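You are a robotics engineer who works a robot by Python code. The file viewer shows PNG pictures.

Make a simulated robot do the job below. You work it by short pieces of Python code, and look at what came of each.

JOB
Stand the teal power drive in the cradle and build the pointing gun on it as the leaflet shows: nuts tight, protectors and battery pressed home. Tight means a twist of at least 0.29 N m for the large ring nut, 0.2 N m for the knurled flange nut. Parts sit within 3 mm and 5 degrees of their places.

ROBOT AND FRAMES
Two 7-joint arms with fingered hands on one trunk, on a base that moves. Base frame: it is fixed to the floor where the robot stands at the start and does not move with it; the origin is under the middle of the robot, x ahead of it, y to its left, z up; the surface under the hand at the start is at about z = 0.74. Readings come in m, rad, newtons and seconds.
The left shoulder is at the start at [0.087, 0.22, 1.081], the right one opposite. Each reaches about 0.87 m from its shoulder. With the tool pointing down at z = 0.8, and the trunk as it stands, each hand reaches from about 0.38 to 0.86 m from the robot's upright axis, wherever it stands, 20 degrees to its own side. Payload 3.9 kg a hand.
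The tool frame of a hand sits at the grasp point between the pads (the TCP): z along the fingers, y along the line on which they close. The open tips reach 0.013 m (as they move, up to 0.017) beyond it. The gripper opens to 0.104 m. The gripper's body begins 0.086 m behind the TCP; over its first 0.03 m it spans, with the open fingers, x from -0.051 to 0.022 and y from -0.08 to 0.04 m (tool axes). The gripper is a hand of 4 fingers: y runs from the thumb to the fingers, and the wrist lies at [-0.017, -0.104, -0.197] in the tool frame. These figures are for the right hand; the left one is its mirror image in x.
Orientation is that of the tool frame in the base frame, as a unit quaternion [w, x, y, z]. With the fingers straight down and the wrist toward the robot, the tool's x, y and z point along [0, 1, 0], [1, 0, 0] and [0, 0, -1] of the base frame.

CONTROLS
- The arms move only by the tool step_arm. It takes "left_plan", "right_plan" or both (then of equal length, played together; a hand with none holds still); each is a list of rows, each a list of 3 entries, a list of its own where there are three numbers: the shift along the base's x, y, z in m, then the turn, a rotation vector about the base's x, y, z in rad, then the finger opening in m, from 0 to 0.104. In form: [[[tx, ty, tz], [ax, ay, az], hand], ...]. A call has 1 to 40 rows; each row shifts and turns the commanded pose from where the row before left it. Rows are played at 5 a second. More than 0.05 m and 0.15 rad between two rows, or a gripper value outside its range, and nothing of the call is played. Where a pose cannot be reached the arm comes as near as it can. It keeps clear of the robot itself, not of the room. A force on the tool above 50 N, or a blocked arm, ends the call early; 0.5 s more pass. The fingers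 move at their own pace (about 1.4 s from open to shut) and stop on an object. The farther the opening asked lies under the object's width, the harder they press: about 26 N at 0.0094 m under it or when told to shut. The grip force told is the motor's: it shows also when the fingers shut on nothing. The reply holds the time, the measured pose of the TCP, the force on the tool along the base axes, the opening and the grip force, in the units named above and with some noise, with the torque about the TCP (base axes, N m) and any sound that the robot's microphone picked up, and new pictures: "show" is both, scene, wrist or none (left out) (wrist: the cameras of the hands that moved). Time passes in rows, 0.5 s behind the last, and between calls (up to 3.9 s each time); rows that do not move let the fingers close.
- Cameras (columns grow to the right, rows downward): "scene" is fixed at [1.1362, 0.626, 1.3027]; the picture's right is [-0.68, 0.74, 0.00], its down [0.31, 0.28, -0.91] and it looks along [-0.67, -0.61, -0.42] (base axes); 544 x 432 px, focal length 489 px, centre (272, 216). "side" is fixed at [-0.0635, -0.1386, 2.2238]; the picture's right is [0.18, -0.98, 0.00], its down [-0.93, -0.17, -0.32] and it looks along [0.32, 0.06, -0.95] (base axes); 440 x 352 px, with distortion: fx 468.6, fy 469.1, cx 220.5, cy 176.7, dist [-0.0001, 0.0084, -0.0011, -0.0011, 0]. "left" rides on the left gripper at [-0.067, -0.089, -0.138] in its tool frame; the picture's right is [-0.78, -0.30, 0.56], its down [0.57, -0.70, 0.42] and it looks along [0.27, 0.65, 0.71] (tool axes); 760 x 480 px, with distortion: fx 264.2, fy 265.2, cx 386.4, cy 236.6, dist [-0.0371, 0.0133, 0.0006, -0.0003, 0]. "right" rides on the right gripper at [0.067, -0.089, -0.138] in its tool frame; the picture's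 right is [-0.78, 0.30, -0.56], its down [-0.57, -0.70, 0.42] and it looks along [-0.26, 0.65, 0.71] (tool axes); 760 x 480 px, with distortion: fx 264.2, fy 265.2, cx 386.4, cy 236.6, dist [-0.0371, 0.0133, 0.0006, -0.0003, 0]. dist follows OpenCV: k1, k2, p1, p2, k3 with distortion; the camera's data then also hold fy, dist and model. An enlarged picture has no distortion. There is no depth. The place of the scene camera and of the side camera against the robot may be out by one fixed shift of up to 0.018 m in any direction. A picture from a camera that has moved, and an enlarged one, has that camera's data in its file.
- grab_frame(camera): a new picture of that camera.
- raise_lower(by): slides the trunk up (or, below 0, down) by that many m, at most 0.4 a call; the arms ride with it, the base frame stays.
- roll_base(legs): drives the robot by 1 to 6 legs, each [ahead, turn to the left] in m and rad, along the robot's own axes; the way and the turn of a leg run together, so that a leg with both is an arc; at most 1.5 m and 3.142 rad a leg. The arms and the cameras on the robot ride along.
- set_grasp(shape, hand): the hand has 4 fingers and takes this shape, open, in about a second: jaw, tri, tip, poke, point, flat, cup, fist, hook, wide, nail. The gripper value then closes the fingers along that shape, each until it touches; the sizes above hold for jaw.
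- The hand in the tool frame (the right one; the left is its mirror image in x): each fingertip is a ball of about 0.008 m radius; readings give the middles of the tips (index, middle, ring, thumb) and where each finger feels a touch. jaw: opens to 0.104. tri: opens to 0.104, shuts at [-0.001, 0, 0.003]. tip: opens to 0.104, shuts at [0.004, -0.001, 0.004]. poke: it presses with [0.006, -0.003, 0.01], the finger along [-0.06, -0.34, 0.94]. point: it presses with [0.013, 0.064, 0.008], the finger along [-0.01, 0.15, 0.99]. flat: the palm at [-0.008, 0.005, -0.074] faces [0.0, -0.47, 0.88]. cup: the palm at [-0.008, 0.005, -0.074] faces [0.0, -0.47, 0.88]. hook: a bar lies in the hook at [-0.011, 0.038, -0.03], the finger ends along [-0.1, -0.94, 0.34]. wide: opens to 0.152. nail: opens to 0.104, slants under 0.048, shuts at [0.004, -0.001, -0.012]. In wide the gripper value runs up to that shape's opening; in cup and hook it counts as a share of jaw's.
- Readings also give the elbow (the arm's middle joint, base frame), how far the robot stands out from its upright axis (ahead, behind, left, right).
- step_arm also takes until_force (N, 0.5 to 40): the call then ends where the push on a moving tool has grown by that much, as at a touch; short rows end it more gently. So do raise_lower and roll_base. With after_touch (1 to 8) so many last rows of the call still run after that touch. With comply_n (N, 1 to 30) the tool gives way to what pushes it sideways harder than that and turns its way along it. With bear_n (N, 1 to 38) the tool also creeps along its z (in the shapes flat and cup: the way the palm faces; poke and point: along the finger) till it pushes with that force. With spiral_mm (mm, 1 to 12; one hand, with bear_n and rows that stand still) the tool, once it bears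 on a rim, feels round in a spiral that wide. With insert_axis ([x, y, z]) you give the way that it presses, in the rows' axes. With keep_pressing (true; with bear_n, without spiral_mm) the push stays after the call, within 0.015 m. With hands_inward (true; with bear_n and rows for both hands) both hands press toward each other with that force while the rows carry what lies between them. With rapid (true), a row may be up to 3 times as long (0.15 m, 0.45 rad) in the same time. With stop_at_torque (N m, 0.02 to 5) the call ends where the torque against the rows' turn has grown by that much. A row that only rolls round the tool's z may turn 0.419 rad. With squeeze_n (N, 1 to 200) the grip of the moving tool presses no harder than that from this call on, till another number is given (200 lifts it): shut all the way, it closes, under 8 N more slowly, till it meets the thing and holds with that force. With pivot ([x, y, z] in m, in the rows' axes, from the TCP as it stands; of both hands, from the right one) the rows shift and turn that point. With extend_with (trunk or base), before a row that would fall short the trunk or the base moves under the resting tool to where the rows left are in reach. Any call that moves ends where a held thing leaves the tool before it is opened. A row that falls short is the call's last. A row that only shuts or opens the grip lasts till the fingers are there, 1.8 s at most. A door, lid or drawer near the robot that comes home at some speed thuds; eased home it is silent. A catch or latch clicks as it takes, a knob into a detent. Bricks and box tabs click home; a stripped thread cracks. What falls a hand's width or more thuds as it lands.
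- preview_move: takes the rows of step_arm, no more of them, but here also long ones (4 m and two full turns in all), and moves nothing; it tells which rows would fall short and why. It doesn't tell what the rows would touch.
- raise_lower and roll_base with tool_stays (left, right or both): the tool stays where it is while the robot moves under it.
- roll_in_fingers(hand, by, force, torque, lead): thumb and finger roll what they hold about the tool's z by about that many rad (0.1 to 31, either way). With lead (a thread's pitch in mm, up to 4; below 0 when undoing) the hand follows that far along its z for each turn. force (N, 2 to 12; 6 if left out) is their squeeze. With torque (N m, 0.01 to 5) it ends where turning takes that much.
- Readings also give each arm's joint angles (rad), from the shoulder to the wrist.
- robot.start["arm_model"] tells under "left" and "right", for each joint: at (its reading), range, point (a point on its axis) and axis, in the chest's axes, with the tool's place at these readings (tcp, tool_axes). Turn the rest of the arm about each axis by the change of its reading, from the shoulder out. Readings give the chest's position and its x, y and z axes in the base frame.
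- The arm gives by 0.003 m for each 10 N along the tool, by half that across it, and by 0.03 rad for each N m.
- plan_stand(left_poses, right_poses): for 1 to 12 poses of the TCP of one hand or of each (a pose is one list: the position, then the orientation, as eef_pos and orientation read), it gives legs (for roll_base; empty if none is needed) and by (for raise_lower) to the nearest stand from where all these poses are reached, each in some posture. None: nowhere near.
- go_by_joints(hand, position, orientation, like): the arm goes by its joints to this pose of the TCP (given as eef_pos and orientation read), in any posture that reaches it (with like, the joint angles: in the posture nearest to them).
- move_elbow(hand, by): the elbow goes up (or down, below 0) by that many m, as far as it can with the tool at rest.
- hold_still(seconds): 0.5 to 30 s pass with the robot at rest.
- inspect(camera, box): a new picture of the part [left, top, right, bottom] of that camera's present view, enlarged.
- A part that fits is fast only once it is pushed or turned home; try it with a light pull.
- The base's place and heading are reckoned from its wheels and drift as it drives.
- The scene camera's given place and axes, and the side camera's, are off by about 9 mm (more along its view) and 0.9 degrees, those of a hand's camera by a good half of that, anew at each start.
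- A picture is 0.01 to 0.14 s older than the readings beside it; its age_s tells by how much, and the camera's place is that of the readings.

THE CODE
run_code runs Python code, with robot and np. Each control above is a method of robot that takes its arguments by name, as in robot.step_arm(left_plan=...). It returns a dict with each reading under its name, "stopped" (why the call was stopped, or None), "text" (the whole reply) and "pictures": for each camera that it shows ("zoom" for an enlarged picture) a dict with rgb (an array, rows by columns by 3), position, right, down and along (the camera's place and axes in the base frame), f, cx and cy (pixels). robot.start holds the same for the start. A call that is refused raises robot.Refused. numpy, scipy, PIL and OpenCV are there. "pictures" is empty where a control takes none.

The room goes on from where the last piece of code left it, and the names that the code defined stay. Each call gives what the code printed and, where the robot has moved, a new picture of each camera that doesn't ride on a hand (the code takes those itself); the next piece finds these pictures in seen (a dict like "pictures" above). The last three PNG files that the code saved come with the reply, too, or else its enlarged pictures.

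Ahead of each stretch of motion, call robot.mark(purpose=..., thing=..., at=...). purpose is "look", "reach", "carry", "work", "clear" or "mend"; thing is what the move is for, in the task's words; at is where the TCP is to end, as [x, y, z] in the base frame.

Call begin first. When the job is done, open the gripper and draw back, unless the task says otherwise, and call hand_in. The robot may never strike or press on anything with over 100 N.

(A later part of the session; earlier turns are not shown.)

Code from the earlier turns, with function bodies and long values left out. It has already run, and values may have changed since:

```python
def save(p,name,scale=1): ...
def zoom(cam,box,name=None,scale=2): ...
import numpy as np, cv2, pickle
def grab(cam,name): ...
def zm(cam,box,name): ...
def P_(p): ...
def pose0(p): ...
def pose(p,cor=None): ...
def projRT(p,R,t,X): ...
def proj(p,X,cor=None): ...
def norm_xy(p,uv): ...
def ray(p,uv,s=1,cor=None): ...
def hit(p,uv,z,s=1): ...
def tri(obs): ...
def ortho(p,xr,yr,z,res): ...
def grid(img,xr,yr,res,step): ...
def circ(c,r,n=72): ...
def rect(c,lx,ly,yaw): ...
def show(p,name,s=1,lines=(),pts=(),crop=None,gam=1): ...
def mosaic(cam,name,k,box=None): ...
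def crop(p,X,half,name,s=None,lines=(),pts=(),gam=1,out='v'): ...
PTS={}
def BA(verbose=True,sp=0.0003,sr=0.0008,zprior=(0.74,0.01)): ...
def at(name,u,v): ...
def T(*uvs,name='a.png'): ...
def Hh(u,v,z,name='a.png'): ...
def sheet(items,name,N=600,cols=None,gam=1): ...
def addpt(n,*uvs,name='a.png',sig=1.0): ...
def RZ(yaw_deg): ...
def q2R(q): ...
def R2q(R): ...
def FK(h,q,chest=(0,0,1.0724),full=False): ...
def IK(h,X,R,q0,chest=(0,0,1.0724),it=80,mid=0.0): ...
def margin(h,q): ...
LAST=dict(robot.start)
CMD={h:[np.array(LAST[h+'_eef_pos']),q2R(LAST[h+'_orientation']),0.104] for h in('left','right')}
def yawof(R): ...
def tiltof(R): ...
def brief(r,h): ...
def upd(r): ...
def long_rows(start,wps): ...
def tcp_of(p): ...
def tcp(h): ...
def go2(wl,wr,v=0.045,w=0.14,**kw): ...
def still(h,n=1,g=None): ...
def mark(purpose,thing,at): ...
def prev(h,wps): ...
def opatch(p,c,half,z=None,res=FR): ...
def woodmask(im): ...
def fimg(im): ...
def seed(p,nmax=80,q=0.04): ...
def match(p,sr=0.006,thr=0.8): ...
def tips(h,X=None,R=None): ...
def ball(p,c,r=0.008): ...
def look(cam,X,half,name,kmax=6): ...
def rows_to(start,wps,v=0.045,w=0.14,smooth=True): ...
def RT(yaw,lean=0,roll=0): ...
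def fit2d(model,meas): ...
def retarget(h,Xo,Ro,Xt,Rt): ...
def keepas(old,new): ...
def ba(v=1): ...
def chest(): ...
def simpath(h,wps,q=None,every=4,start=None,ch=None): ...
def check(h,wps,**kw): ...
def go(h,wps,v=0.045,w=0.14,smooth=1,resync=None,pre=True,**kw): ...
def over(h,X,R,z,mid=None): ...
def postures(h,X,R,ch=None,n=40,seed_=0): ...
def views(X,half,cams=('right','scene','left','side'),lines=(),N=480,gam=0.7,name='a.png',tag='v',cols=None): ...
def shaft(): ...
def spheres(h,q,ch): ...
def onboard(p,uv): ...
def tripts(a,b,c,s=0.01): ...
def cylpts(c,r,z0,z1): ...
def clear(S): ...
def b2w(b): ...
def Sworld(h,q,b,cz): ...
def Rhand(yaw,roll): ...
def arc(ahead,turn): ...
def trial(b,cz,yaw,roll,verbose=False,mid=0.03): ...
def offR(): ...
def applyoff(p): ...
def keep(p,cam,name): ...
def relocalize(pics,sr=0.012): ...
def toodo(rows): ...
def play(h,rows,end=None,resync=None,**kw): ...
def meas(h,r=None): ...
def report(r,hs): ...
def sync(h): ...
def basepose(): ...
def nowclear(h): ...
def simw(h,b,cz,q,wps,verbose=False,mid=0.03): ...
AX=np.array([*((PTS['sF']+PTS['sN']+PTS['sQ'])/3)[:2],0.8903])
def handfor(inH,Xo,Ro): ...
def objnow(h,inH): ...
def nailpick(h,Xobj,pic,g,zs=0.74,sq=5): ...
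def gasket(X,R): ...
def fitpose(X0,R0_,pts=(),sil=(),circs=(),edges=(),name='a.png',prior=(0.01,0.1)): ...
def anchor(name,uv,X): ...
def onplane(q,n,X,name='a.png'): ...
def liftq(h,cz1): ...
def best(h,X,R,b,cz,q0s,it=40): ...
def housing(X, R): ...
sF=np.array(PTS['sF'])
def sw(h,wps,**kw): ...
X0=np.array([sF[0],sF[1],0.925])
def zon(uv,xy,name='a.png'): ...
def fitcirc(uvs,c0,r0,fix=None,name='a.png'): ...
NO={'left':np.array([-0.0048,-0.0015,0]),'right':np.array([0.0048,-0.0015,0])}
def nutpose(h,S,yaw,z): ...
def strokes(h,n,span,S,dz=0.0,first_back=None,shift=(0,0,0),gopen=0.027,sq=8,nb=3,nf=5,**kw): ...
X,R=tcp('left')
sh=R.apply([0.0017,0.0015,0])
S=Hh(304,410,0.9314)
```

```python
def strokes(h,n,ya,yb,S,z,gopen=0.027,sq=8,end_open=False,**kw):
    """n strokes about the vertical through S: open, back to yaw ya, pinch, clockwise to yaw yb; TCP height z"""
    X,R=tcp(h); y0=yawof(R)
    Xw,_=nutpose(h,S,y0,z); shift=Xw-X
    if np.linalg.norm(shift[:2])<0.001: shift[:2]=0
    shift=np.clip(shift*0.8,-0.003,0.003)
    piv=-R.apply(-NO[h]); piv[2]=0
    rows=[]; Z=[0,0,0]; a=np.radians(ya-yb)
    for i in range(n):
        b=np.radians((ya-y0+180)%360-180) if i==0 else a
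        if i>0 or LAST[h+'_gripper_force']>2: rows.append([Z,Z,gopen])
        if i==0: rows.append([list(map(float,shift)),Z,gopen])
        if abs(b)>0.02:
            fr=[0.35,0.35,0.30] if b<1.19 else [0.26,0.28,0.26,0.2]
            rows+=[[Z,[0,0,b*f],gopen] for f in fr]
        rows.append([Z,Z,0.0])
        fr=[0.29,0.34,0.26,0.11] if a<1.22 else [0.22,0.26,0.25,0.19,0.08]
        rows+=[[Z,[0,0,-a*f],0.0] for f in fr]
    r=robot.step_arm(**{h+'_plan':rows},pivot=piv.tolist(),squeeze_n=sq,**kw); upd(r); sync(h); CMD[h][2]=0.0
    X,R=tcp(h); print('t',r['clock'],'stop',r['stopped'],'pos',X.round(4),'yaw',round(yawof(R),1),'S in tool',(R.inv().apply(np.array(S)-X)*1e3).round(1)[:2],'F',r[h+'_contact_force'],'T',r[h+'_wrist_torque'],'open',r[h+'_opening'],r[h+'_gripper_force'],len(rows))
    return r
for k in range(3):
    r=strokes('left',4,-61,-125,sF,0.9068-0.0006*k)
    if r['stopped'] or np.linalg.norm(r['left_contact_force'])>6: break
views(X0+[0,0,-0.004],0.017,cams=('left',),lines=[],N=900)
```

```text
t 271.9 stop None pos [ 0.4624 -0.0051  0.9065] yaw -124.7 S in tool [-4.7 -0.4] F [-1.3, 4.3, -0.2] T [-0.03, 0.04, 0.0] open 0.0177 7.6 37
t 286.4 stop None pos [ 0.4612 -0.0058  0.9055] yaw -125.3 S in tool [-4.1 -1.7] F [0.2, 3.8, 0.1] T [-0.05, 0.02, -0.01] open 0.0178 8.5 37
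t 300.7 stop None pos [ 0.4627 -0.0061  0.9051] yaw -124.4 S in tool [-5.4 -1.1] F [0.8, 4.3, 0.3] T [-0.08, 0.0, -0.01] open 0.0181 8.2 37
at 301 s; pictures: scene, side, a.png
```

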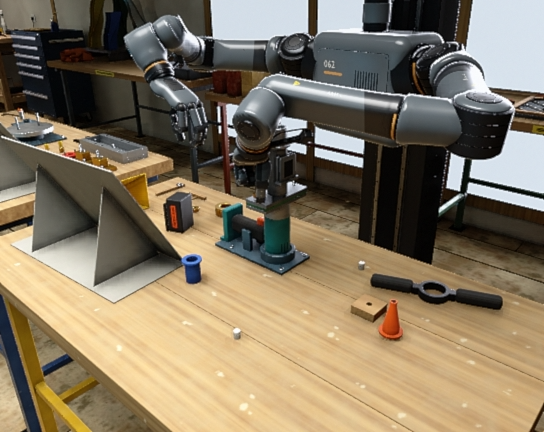

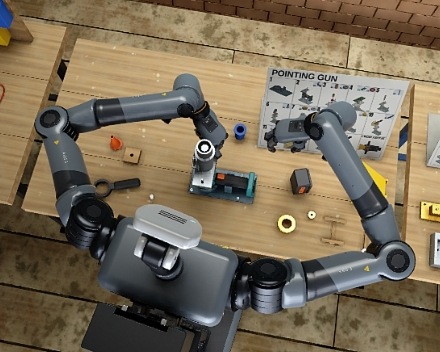

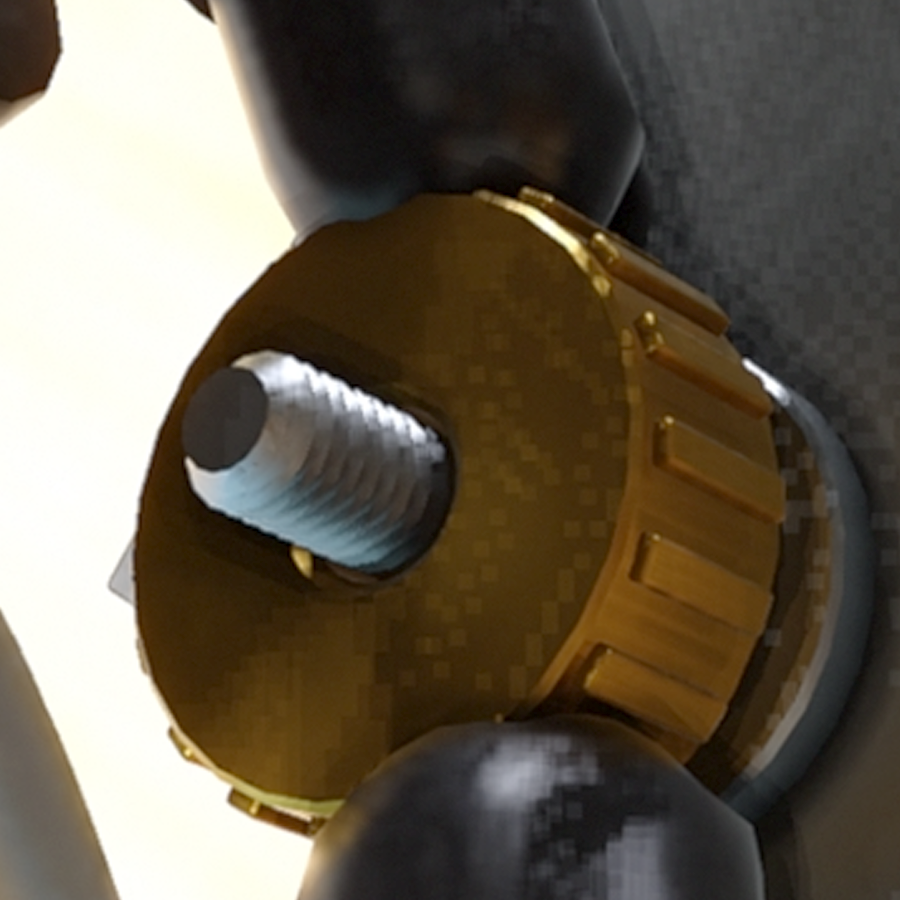

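```python
S=Hh(225,420,0.9314); print(S, zon((372,494),S))
X,R=tcp_of('vleft'); print(X,yawof(R),R.inv().apply(S-X)); print(LAST['left_joint angles'],LAST['left_elbow'],LAST['left_touch'],LAST['left_fingertips'],LAST['chest position'])
print(nowclear('left'))
```

```text
[ 0.4614 -0.0031  0.9314] (np.float64(0.922539795458187), np.float64(0.00016815396073562036))
[ 0.4627 -0.0061  0.9051] -124.41901126819509 [-0.0026 -0.0017 -0.0263]
[1.089, 1.031, -0.983, 2.014, 1.969, -1.251, -0.927] [0.3636, 0.3772, 1.0981] [[-0.007, 0.0077, -0.013], None, None, [-0.0038, -0.012, -0.0125]] [[-0.0077, 0.0134, -0.0135], [0.0112, -0.0017, -0.0571], [0.0305, -0.0049, -0.064], [-0.0005, -0.0184, -0.0126]] [0.0062, 0.0105, 1.1282]
{'board': 0.175, 'housing': 14.475, 'stator': 0.156, 'drive': -0.009, 'rotor': 0.004, 'table': 0.174}
at 301 s; pictures: none, as the robot has not moved
```

```python
NO['left']=np.array([-0.0041,-0.0004,0])
ztop=0.92254
for k in range(6):
    r=strokes('left',4,-61,-125,sF,max(ztop-0.0175-0.0003,0.9012)); ztop-=0.00057
    if r['stopped'] or np.linalg.norm(r['left_contact_force'])>7 or r['left_wrist_torque'][2]>0.1: break
views(X0+[0,0,-0.005],0.019,cams=('left',),lines=[],N=900)
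print(LAST['left_joint angles'],LAST['left_elbow'])
```

```text
t 315.9 stop None pos [ 0.4607 -0.0043  0.9044] yaw -125.3 S in tool [-2.8 -0.7] F [3.4, 3.7, 0.6] T [0.01, 0.01, 0.0] open 0.018 7.9 37
t 331.0 stop None pos [ 0.4608 -0.0043  0.9043] yaw -125.2 S in tool [-2.9 -0.6] F [0.7, 3.8, -0.3] T [-0.05, 0.02, 0.0] open 0.0174 7.8 37
t 345.3 stop None pos [ 0.4623 -0.0068  0.905 ] yaw -124.8 S in tool [-5.4 -1.9] F [0.3, 0.7, -0.7] T [0.0, -0.01, 0.0] open 0.0174 8.0 37
t 359.7 stop None pos [ 0.4623 -0.0055  0.9031] yaw -124.9 S in tool [-4.8 -0.8] F [1.2, -0.9, -0.2] T [0.01, 0.05, 0.06] open 0.0182 4.9 37
t 373.9 stop None pos [ 0.4597 -0.0036  0.9018] yaw -125.2 S in tool [-1.6 -0.7] F [-2.4, 1.9, -0.1] T [-0.03, -0.02, 0.02] open 0.0181 8.6 37
t 388.6 stop None pos [ 0.4636 -0.0071  0.9035] yaw -124.6 S in tool [-6.8 -1.4] F [-0.4, -1.1, 1.2] T [-0.01, -0.03, 0.13] open 0.0173 8.0 37
[1.203, 1.07, -1.107, 2.0, 2.051, -1.18, -0.97] [0.3713, 0.3757, 1.127]
at 389 s; pictures: scene, side, a.png
```

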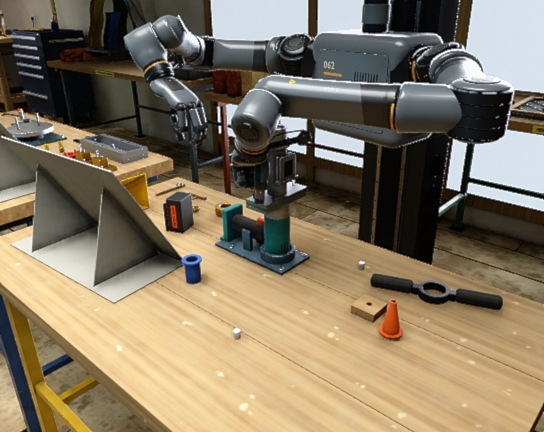

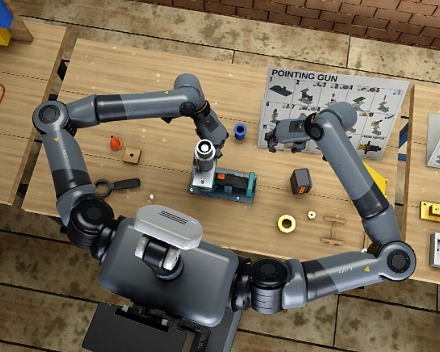

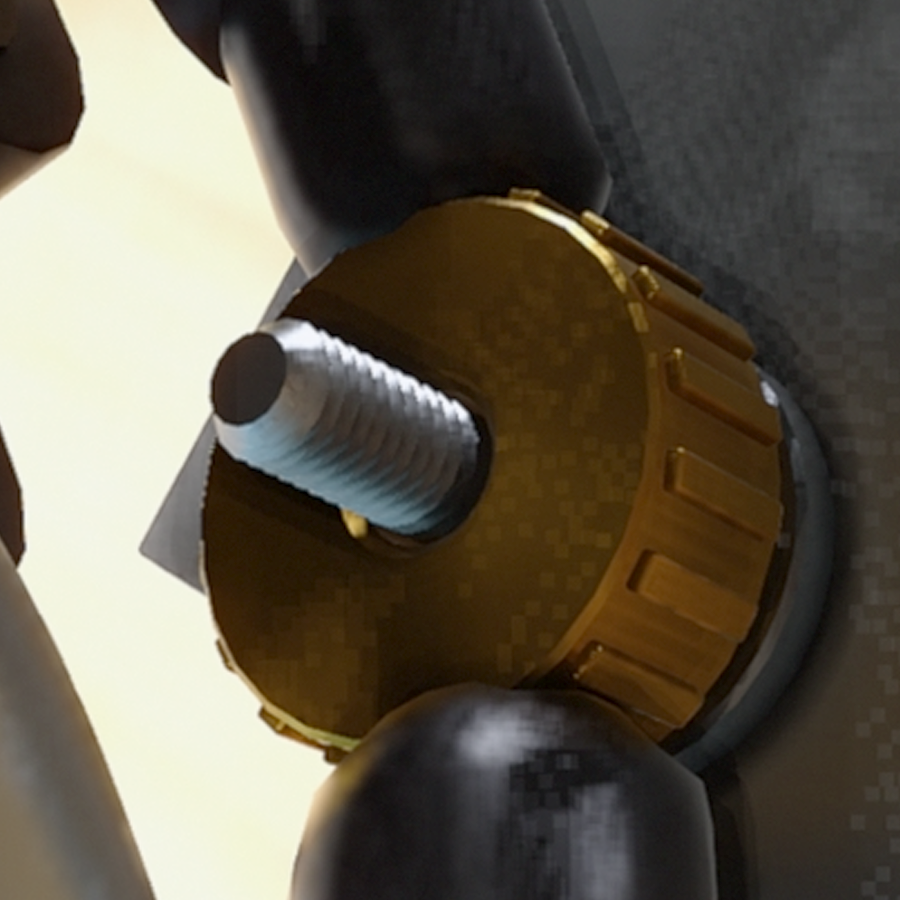

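```python
S=Hh(250,378,0.9314); print(S, zon((418,470),S))
X,R=tcp_of('vleft'); print(X,yawof(R),R.inv().apply(S-X)); print(LAST['left_touch'],LAST['left_fingertips'])
r=robot.hold_still(seconds=0.5); upd(r); print(r['left_wrist_torque'],r['left_mean force'],r['left_eef_pos'])
views(X0+[0,0,-0.012],0.022,cams=('scene','right'),lines=[],N=600)
```

```text
[ 0.4599 -0.0033  0.9314] (np.float64(0.9197990818339957), np.float64(0.00030251179810052137))
[ 0.4636 -0.0071  0.9035] -124.57595001925661 [-0.0052 -0.001  -0.0279]
[[-0.0085, 0.0089, -0.0126], None, None, [-0.0013, -0.0129, -0.0134]] [[-0.0091, 0.015, -0.0118], [0.0106, -0.0027, -0.0574], [0.0297, -0.0043, -0.0641], [-0.0016, -0.0185, -0.0129]]
[0.01, -0.01, 0.17] [0.18, -1.31, -0.03] [0.4635, -0.0084, 0.9018]
at 389 s; pictures: scene, side, a.png
```

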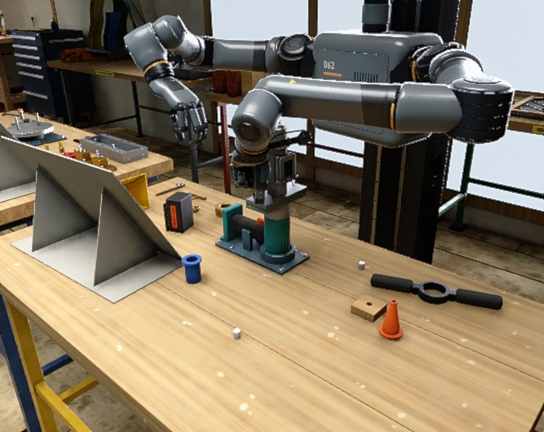

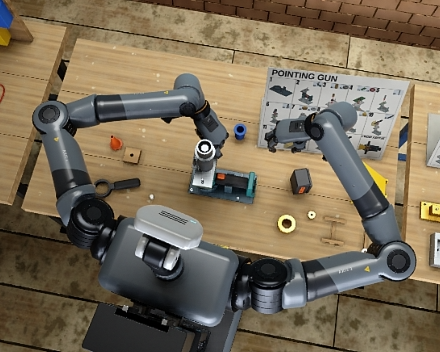

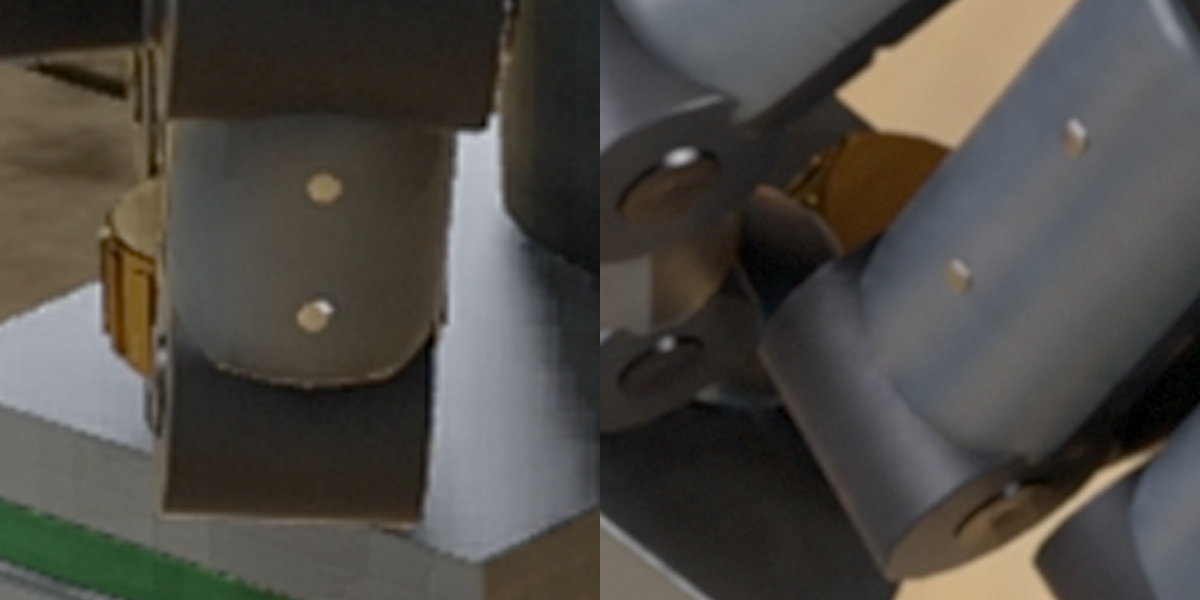

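```python
def tighten(h,ya,yb,S,z,tq,sq=20,step=0.05,gopen=0.027):
    X,R=tcp(h); y0=yawof(R); Z=[0,0,0]
    Xw,_=nutpose(h,S,y0,z); shift=np.clip((Xw-X)*0.7,-0.003,0.003)
    piv=R.apply(NO[h]); piv[2]=0
    b=np.radians((ya-y0+180)%360-180); nb=int(np.ceil(abs(b)/0.35))
    rows=[[Z,Z,gopen],[shift.tolist(),Z,gopen]]+[[Z,[0,0,b/nb],gopen]]*nb+[[Z,Z,0.0],[Z,Z,0.0]]
    r=robot.step_arm(**{h+'_plan':rows},pivot=piv.tolist(),squeeze_n=sq); upd(r); sync(h)
    print('grip',r[h+'_opening'],r[h+'_gripper_force'],r[h+'_wrist_torque'],r[h+'_contact_force'],r.get(h+'_touch'))
    X,R=tcp(h); piv=R.apply(NO[h]); piv[2]=0; a=np.radians(ya-yb); n=int(np.ceil(a/step))
    r=robot.step_arm(**{h+'_plan':[[Z,[0,0,-a/n],0.0]]*n},pivot=piv.tolist(),stop_at_torque=tq); upd(r); sync(h); CMD[h][2]=0.0
    print('t',r['clock'],'stop',r['stopped'],'yaw',round(yawof(tcp(h)[1]),1),'T',r[h+'_wrist_torque'],'F',r[h+'_contact_force'],r[h+'_opening'],r[h+'_gripper_force'],r.get(h+'_touch'),[l for l in r['text'].split('\n') if 'sound' in l or 'hear' in l])
    return r
r=tighten('left',-76,-120,sF,0.9025,0.27)
views(X0+[0,0,-0.005],0.019,cams=('left','scene'),lines=[],N=700)
```

```text
grip 0.0178 20.1 [0.0, 0.01, 0.01] [-1.6, -0.8, 0.5] [[-0.006, 0.0111, -0.0129], None, None, [0.0, -0.0106, -0.0142]]
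t 397.0 stop stopped in row 16 (left hand): the torque grew by the amount asked; the commanded pose is now the measured one yaw -118.2 T [0.05, 0.09, 0.19] F [-3.4, 9.9, 4.8] 0.0 20.2 [[-0.0186, 0.0289, -0.0679], [0.0115, 0.0067, -0.0294], None, [0.0008, -0.0052, -0.0129]] []
at 397 s; pictures: scene, side, a.png
```

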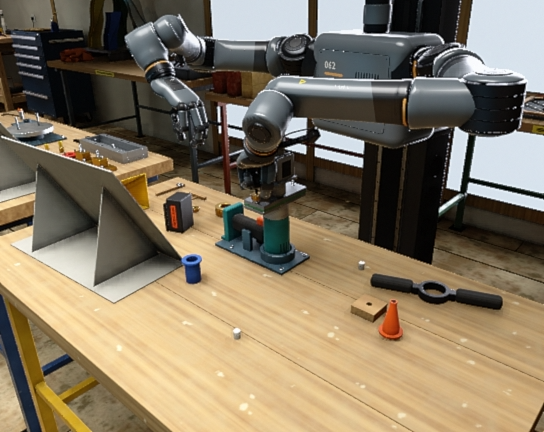

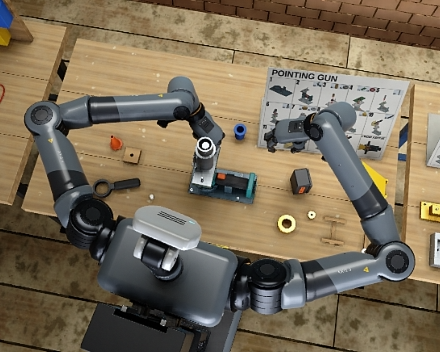

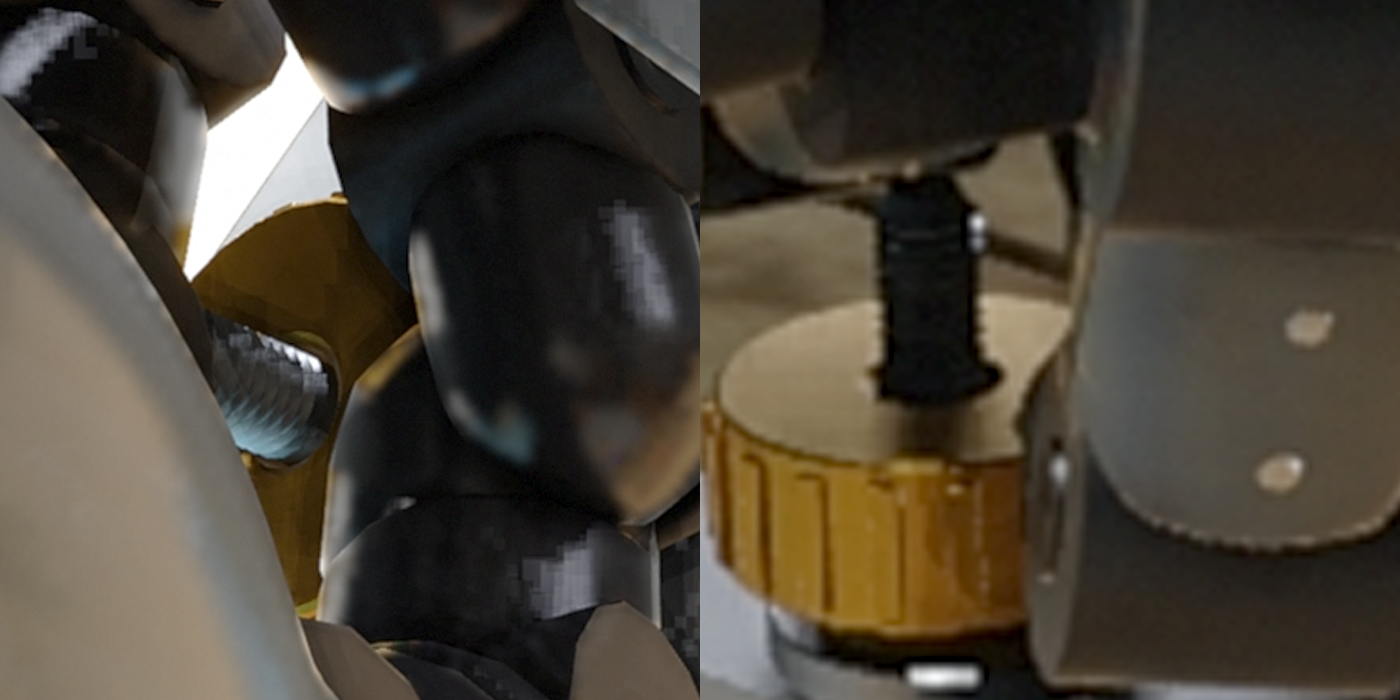

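```python
print(LAST['left_fingertips'],tcp('left')[0])
mark('mend','knurled flange nut',tcp('left')[0])
r=play('left',still('left',1,0.032))
print(LAST['left_fingertips'])
cs=[np.array(PTS[k]) for k in ('cs1','cs2','cs3')]; print(cs)
L=[circ(c,0.004) for c in cs]+[circ([AX[0],AX[1],1.048],0.022),circ(sF,0.003),circ(PTS['sN'],0.003)]
views(np.array([0.40,-0.04,0.85]),0.17,cams=('scene','side'),lines=L,N=900)
```

```text
[[-0.0074, -0.0057, -0.017], [0.0104, -0.0008, -0.058], [0.0299, -0.0041, -0.0658], [0.0018, -0.0054, -0.0142]] [0.4547 0.0044 0.9016]
left t 399.2 pos [0.4578 0.0022 0.9074] yaw -117.8 tilt [-1.6  0.7] -cmd [ 2.9 -1.1  5.7] F [3.6, -0.3, 11.5] T [-0.11, 0.09, 0.0] open 0.0324 grip 0.1 q [ 1.23  1.14 -1.14  2.06  2.06 -1.11 -0.86]
    left_mean force: [0.02, 1.45, 5.86] | left_touch: [-, [0.0065, 0.0056, -0.024], -, -]
[[-0.01, 0.0229, -0.0125], [0.0107, -0.005, -0.0461], [0.0309, -0.0067, -0.0535], [-0.0011, -0.0252, -0.013]]
[array([0.4441, 0.0421, 0.7505]), array([ 0.444 , -0.1135,  0.7531]), array([ 0.364 , -0.1135,  0.7515])]
at 399 s; pictures: scene, side, a.png
```

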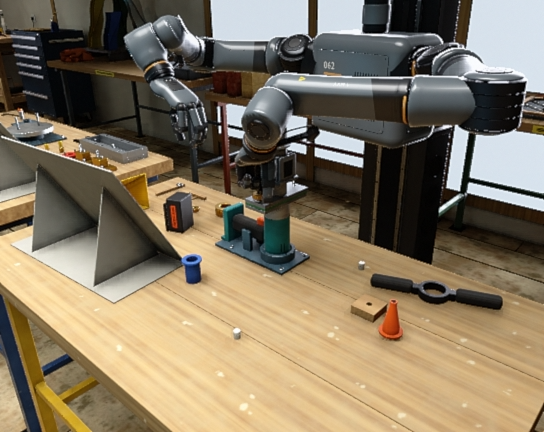

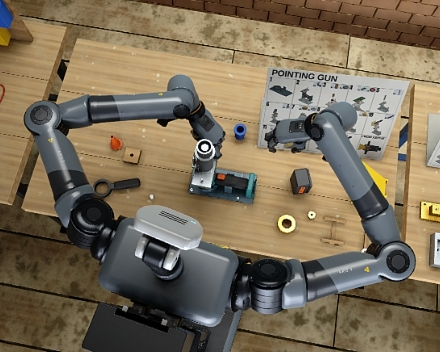

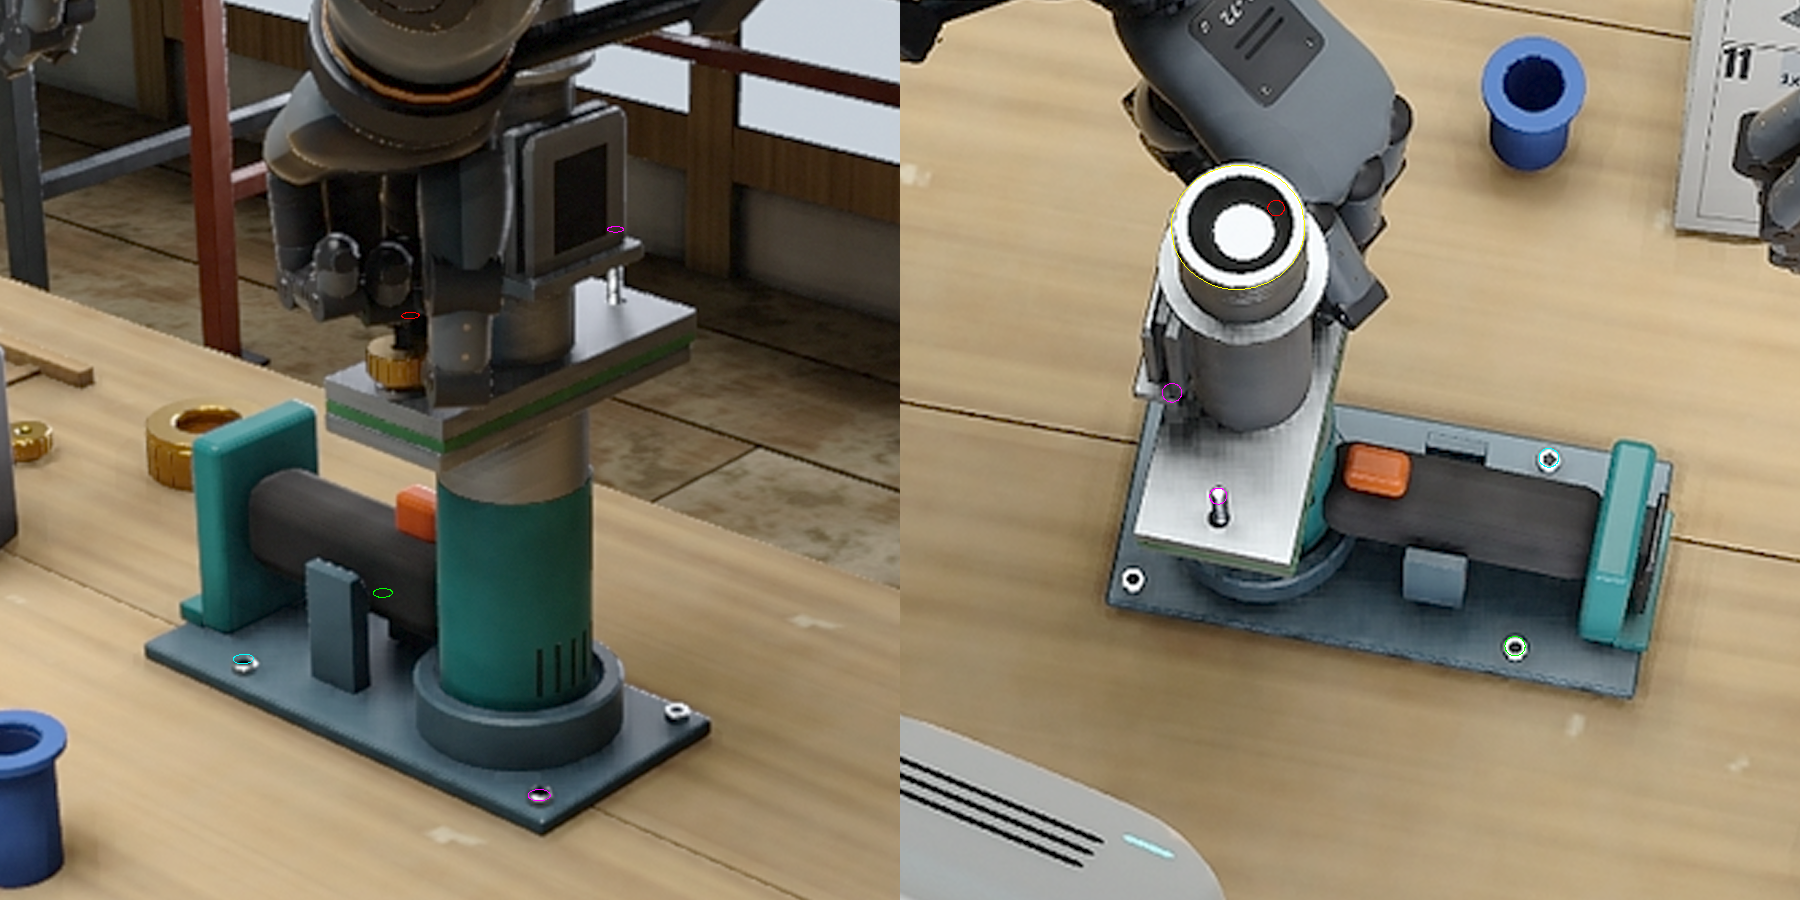

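```python
sync('left'); p=CMD['left'][0].copy(); R=CMD['left'][1]
r=go('left',[(p+[0,0,0.008],None,0.032,0.006)],smooth=0,pre=False)
sync('left')
Xw,Rw=nutpose('left',sF,-112,0.911)
r=go('left',[(Xw,Rw,0.032,0.006)],smooth=0,pre=False)
L=[circ(sF,0.003),circ(sF-[0,0,0.0116],0.012)]
views(X0+[0,0,-0.005],0.025,cams=('left','scene','right'),lines=L,N=600)
```

```text
left t 400.1 pos [ 0.4578 -0.0004  0.9102] yaw -118.4 tilt [-1.   0.6] -cmd [-0.  -2.6 -5.1] F [0.9, -1.9, 2.0] T [-0.01, 0.06, -0.03] open 0.0324 grip 0.1 q [ 1.23  1.14 -1.13  2.06  2.06 -1.12 -0.86]
    left_touch: [-, [0.0061, 0.0038, -0.0205], -, -]
left t 400.8 pos [ 0.4609 -0.004   0.9099] yaw -112.2 tilt [-0.2  0.1] -cmd [-1.6 -0.  -1.1] F [-0.2, -0.3, 0.0] T [0.01, 0.0, 0.04] open 0.0324 grip 0.1 q [ 1.23  1.17 -1.14  2.11  2.   -1.03 -0.75]
at 401 s; pictures: scene, side, a.png
```

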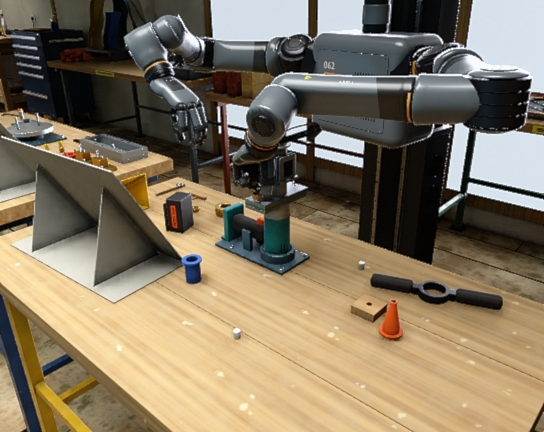

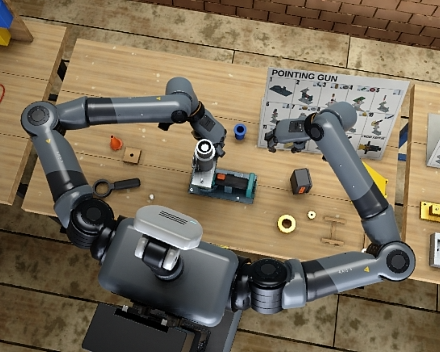

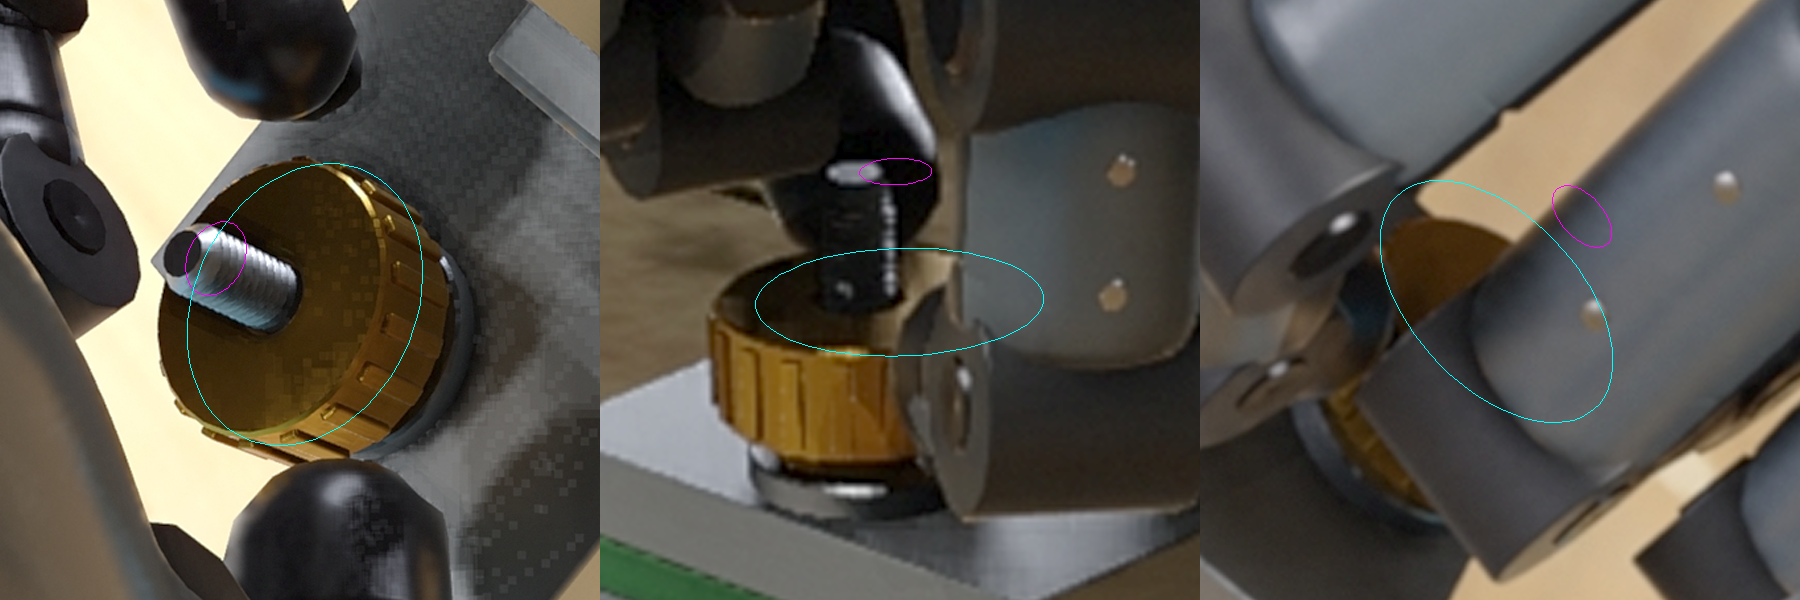

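```python
print(T((183,252),(854,172)), Hh(183,252,0.9314), Hh(854,172,0.9314))
S=Hh(183,252,0.9314); print(zon((268,294),S))
sN=np.array(PTS['sN'])
it=[]
for c,X,h in (('side',sN,0.02),('scene',sN,0.02),('side',np.array([AX[0],AX[1],1.048]),0.03),('right',sN,0.02)):
    nm='w%d'%len(it); look(c,X,h*1.05,nm); it.append((nm,X,h,[circ(sN,0.003),circ([AX[0],AX[1],1.048],0.022)]))
sheet(it,'b.png',N=450,gam=0.8)
```

```text
(array([ 0.4604, -0.0054,  0.9312]), array([0.1, 0.1])) [ 0.4604 -0.0053  0.9314] [ 0.4609 -0.0048  0.9314]
(np.float64(0.9198436751631813), np.float64(5.63342259913137e-05))
at 401 s; pictures: b.png
```

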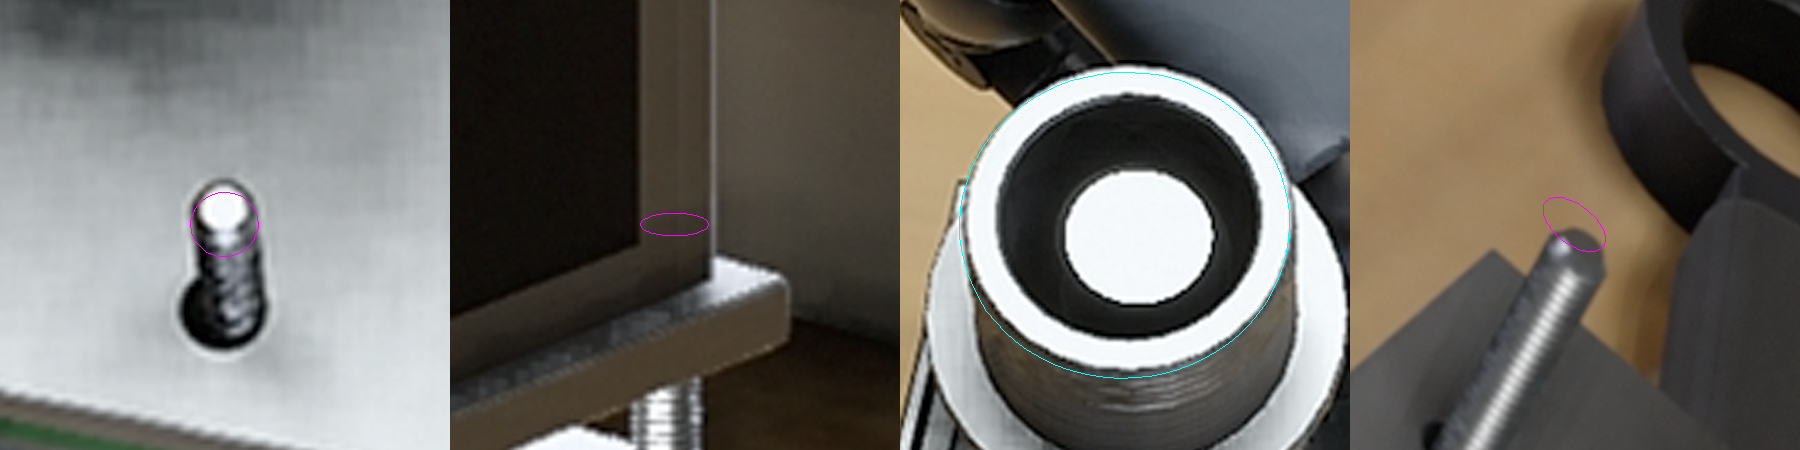

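```python
sF=np.array([0.4604,-0.0053,0.9314]); sN=np.array([0.3483,-0.0033,0.9317])
NOn=dict(NO)
NOt={'left':np.array([0.0003,0.0,0]),'right':np.array([-0.0003,0.0,0])}
mark('reach','knurled flange nut',[sF[0],sF[1],0.92])
r=go('left',[([0.4635,-0.0055,0.925],RZ(-104),0.034,0.012),([0.466,-0.0055,0.946],RZ(-86),0.05,0.015)],pre=False)
upd(robot.set_grasp(shape='tri',hand='left')); CMD['left'][2]=0.104
print(LAST['left_contact_force'],LAST['left_touch'] if 'left_touch:' in LAST['text'] else None)
NO=NOt
Xw,Rw=nutpose('left',sF,-80,0.932)
r=go('left',[(Xw+[0.002,0,0.008],RZ(-82),0.06),(Xw,Rw,0.036)],pre=False)
tp=tips('left'); print(LAST['left_fingertips'])
L=[circ(sF,0.003),circ(sF-[0,0,0.0116],0.012)]+[circ(tp[i],0.008) for i in (0,1,3)]
views(sF+[0,0,-0.008],0.04,cams=('left','scene','right'),lines=L,N=600)
```

```text
left t 402.5 pos [ 0.4662 -0.0058  0.9446] yaw -86.0 tilt [-0.1  0. ] -cmd [ 0.2 -0.3 -1.4] F [-0.9, -0.7, 0.5] T [-0.03, 0.01, -0.03] open 0.0492 grip 0.0 q [ 1.3   1.31 -1.2   2.3   1.73 -0.84 -0.13]
[-0.3, -0.5, 0.6] None
left t 404.5 pos [ 0.4605 -0.0056  0.9302] yaw -80.5 tilt [-0.3  0.1] -cmd [ 0.4 -0.3 -1.8] F [-0.1, 0.5, 0.0] T [-0.01, -0.01, -0.01] open 0.0497 grip 0.0 q [ 1.27  1.33 -1.24  2.36  1.57 -0.8   0.05]
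[[-0.0093, 0.0278, 0.0036], [0.0117, 0.029, 0.0041], [0.0309, -0.0067, -0.0535], [0.0008, -0.0357, 0.0028]]
at 405 s; pictures: scene, side, a.png
```

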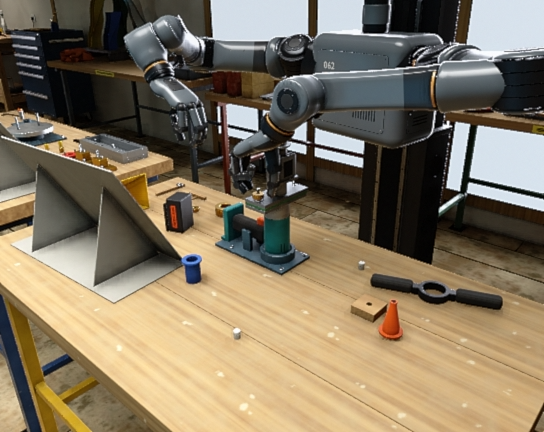

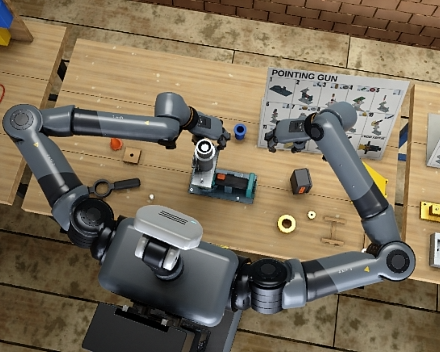

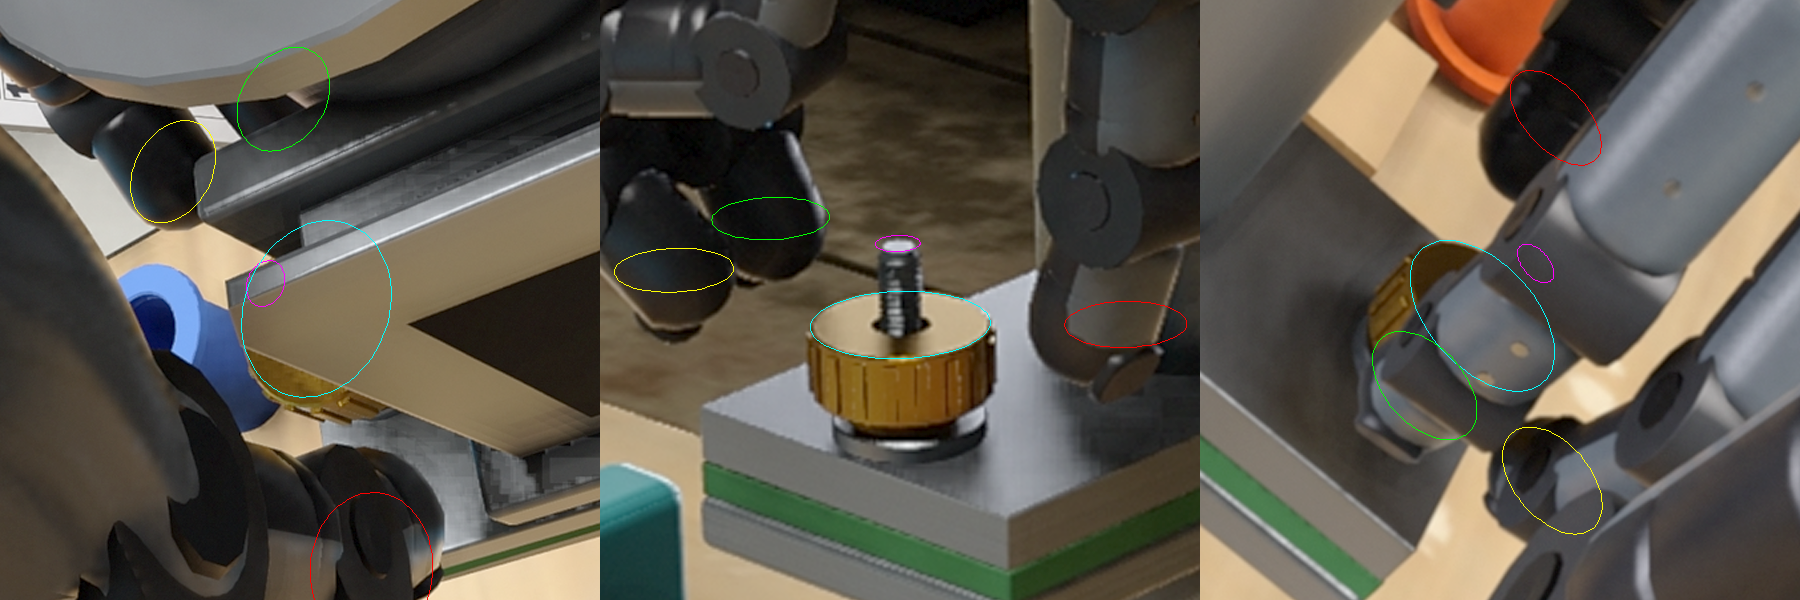

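```python
p=CMD['left'][0].copy()
r=go('left',[([p[0]-0.0006,p[1],0.921],None,0.033,0.005)],smooth=0,pre=False,until_force=3)
r=play('left',still('left',2,0.0),squeeze_n=24)
print(LAST['left_fingertips'])
def twist(h,S,a_deg,tq,step=0.03):
    X,R=tcp(h); piv=np.array(S)-X; piv[2]=0; Z=[0,0,0]; a=np.radians(a_deg); n=int(np.ceil(a/step)); y0=yawof(R)
    r=robot.step_arm(**{h+'_plan':[[Z,[0,0,-a/n],0.0]]*n},pivot=piv.tolist(),stop_at_torque=tq); upd(r); sync(h); CMD[h][2]=0.0
    print('t',r['clock'],'stop',r['stopped'],'yaw',round(y0,1),'->',round(yawof(tcp(h)[1]),1),'T',r[h+'_wrist_torque'],'F',r[h+'_contact_force'],r[h+'_opening'],r[h+'_gripper_force'],r.get(h+'_touch'),r[h+'_fingertips'],[l for l in r['text'].split('\n') if 'sound' in l or 'hear' in l])
    return r
mark('work','knurled flange nut',tcp('left')[0])
r=twist('left',sF,26,0.28)
views(sF+[0,0,-0.008],0.03,cams=('left','scene'),lines=[circ(sF,0.003)],N=600)
```

```text
left t 405.8 pos [ 0.4591 -0.0044  0.9189] yaw -80.4 tilt [-0.3  0. ] -cmd [-0.4  1.  -2.1] F [0.3, 0.4, -0.6] T [0.04, -0.01, 0.01] open 0.032 grip 0.0 q [ 1.25  1.32 -1.26  2.36  1.53 -0.78  0.06]
left t 407.7 pos [ 0.4597 -0.0042  0.9197] yaw -80.5 tilt [-0.2  0.1] -cmd [ 0.1  1.1 -1.3] F [1.6, -0.3, 0.4] T [-0.03, 0.01, -0.04] open 0.0148 grip 24.3 q [ 1.25  1.32 -1.26  2.36  1.54 -0.78  0.05]
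    left_mean force: [0.17, -0.03, 0.13] | left_touch: [[-0.0071, 0.009, 0.003], [0.0094, 0.0082, 0.0026], -, [-0.0014, -0.0115, 0.0015]]
[[-0.0076, 0.0146, 0.003], [0.0107, 0.0134, 0.0026], [0.0289, -0.0075, -0.0616], [0.0009, -0.0168, 0.0022]]
t 412.1 stop None yaw -80.5 -> -106.0 T [-0.04, -0.02, 0.21] F [2.0, 3.5, 0.5] 0.0123 24.0 [[-0.0044, 0.0112, 0.0039], [0.007, 0.0075, 0.0032], None, [-0.0011, -0.0104, 0.0027]] [[-0.0084, 0.0148, 0.0046], [0.0109, 0.0105, 0.0032], [0.0303, -0.004, -0.0637], [-0.002, -0.0168, 0.0027]] []
at 412 s; pictures: scene, side, a.png
```

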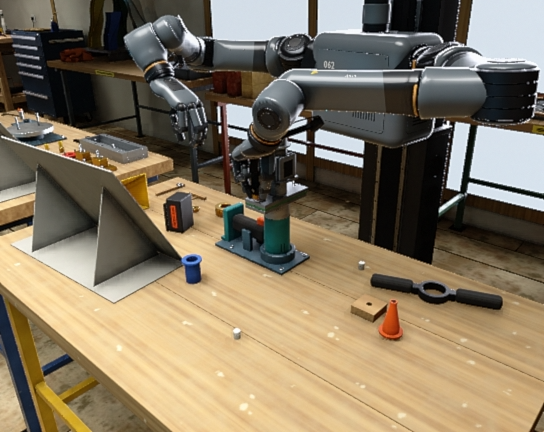

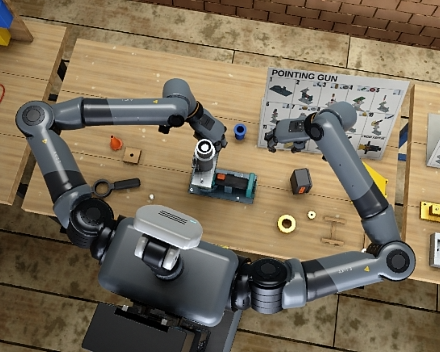

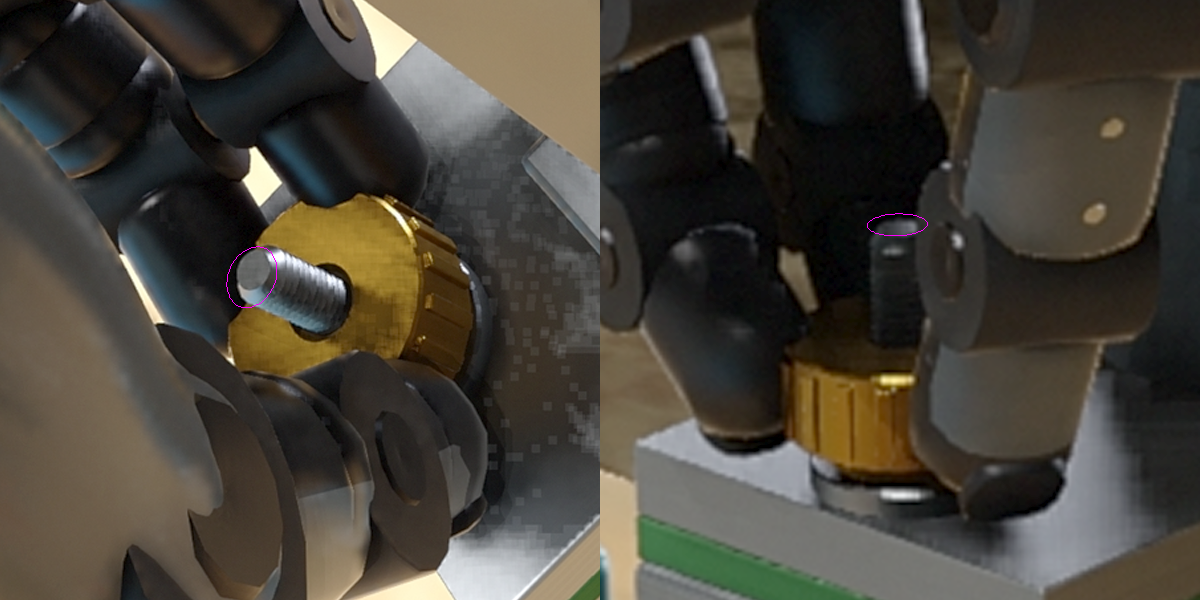

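```python
r=twist('left',sF,11,0.11)
Ts=[]
for i in range(3):
    p=robot.grab_frame(camera='left') if False else None
r=robot.hold_still(seconds=0.5); upd(r); print(r['left_wrist_torque'],r['left_mean force'])
views(sF+[0,0,-0.008],0.03,cams=('left','scene'),lines=[circ(sF,0.003)],N=600)
```

```text
t 414.1 stop None yaw -106.0 -> -116.5 T [-0.04, 0.0, 0.29] F [3.1, 0.8, -0.4] 0.013 24.2 [[-0.0047, 0.0107, 0.0035], [0.0067, 0.0078, 0.0026], None, [-0.0001, -0.0108, 0.0019]] [[-0.0084, 0.0148, 0.0046], [0.0109, 0.011, 0.0032], [0.0303, -0.004, -0.0637], [-0.0012, -0.0157, 0.0016]] []
[-0.02, 0.0, 0.31] [3.19, 0.8, 0.57]
at 415 s; pictures: scene, side, a.png
```

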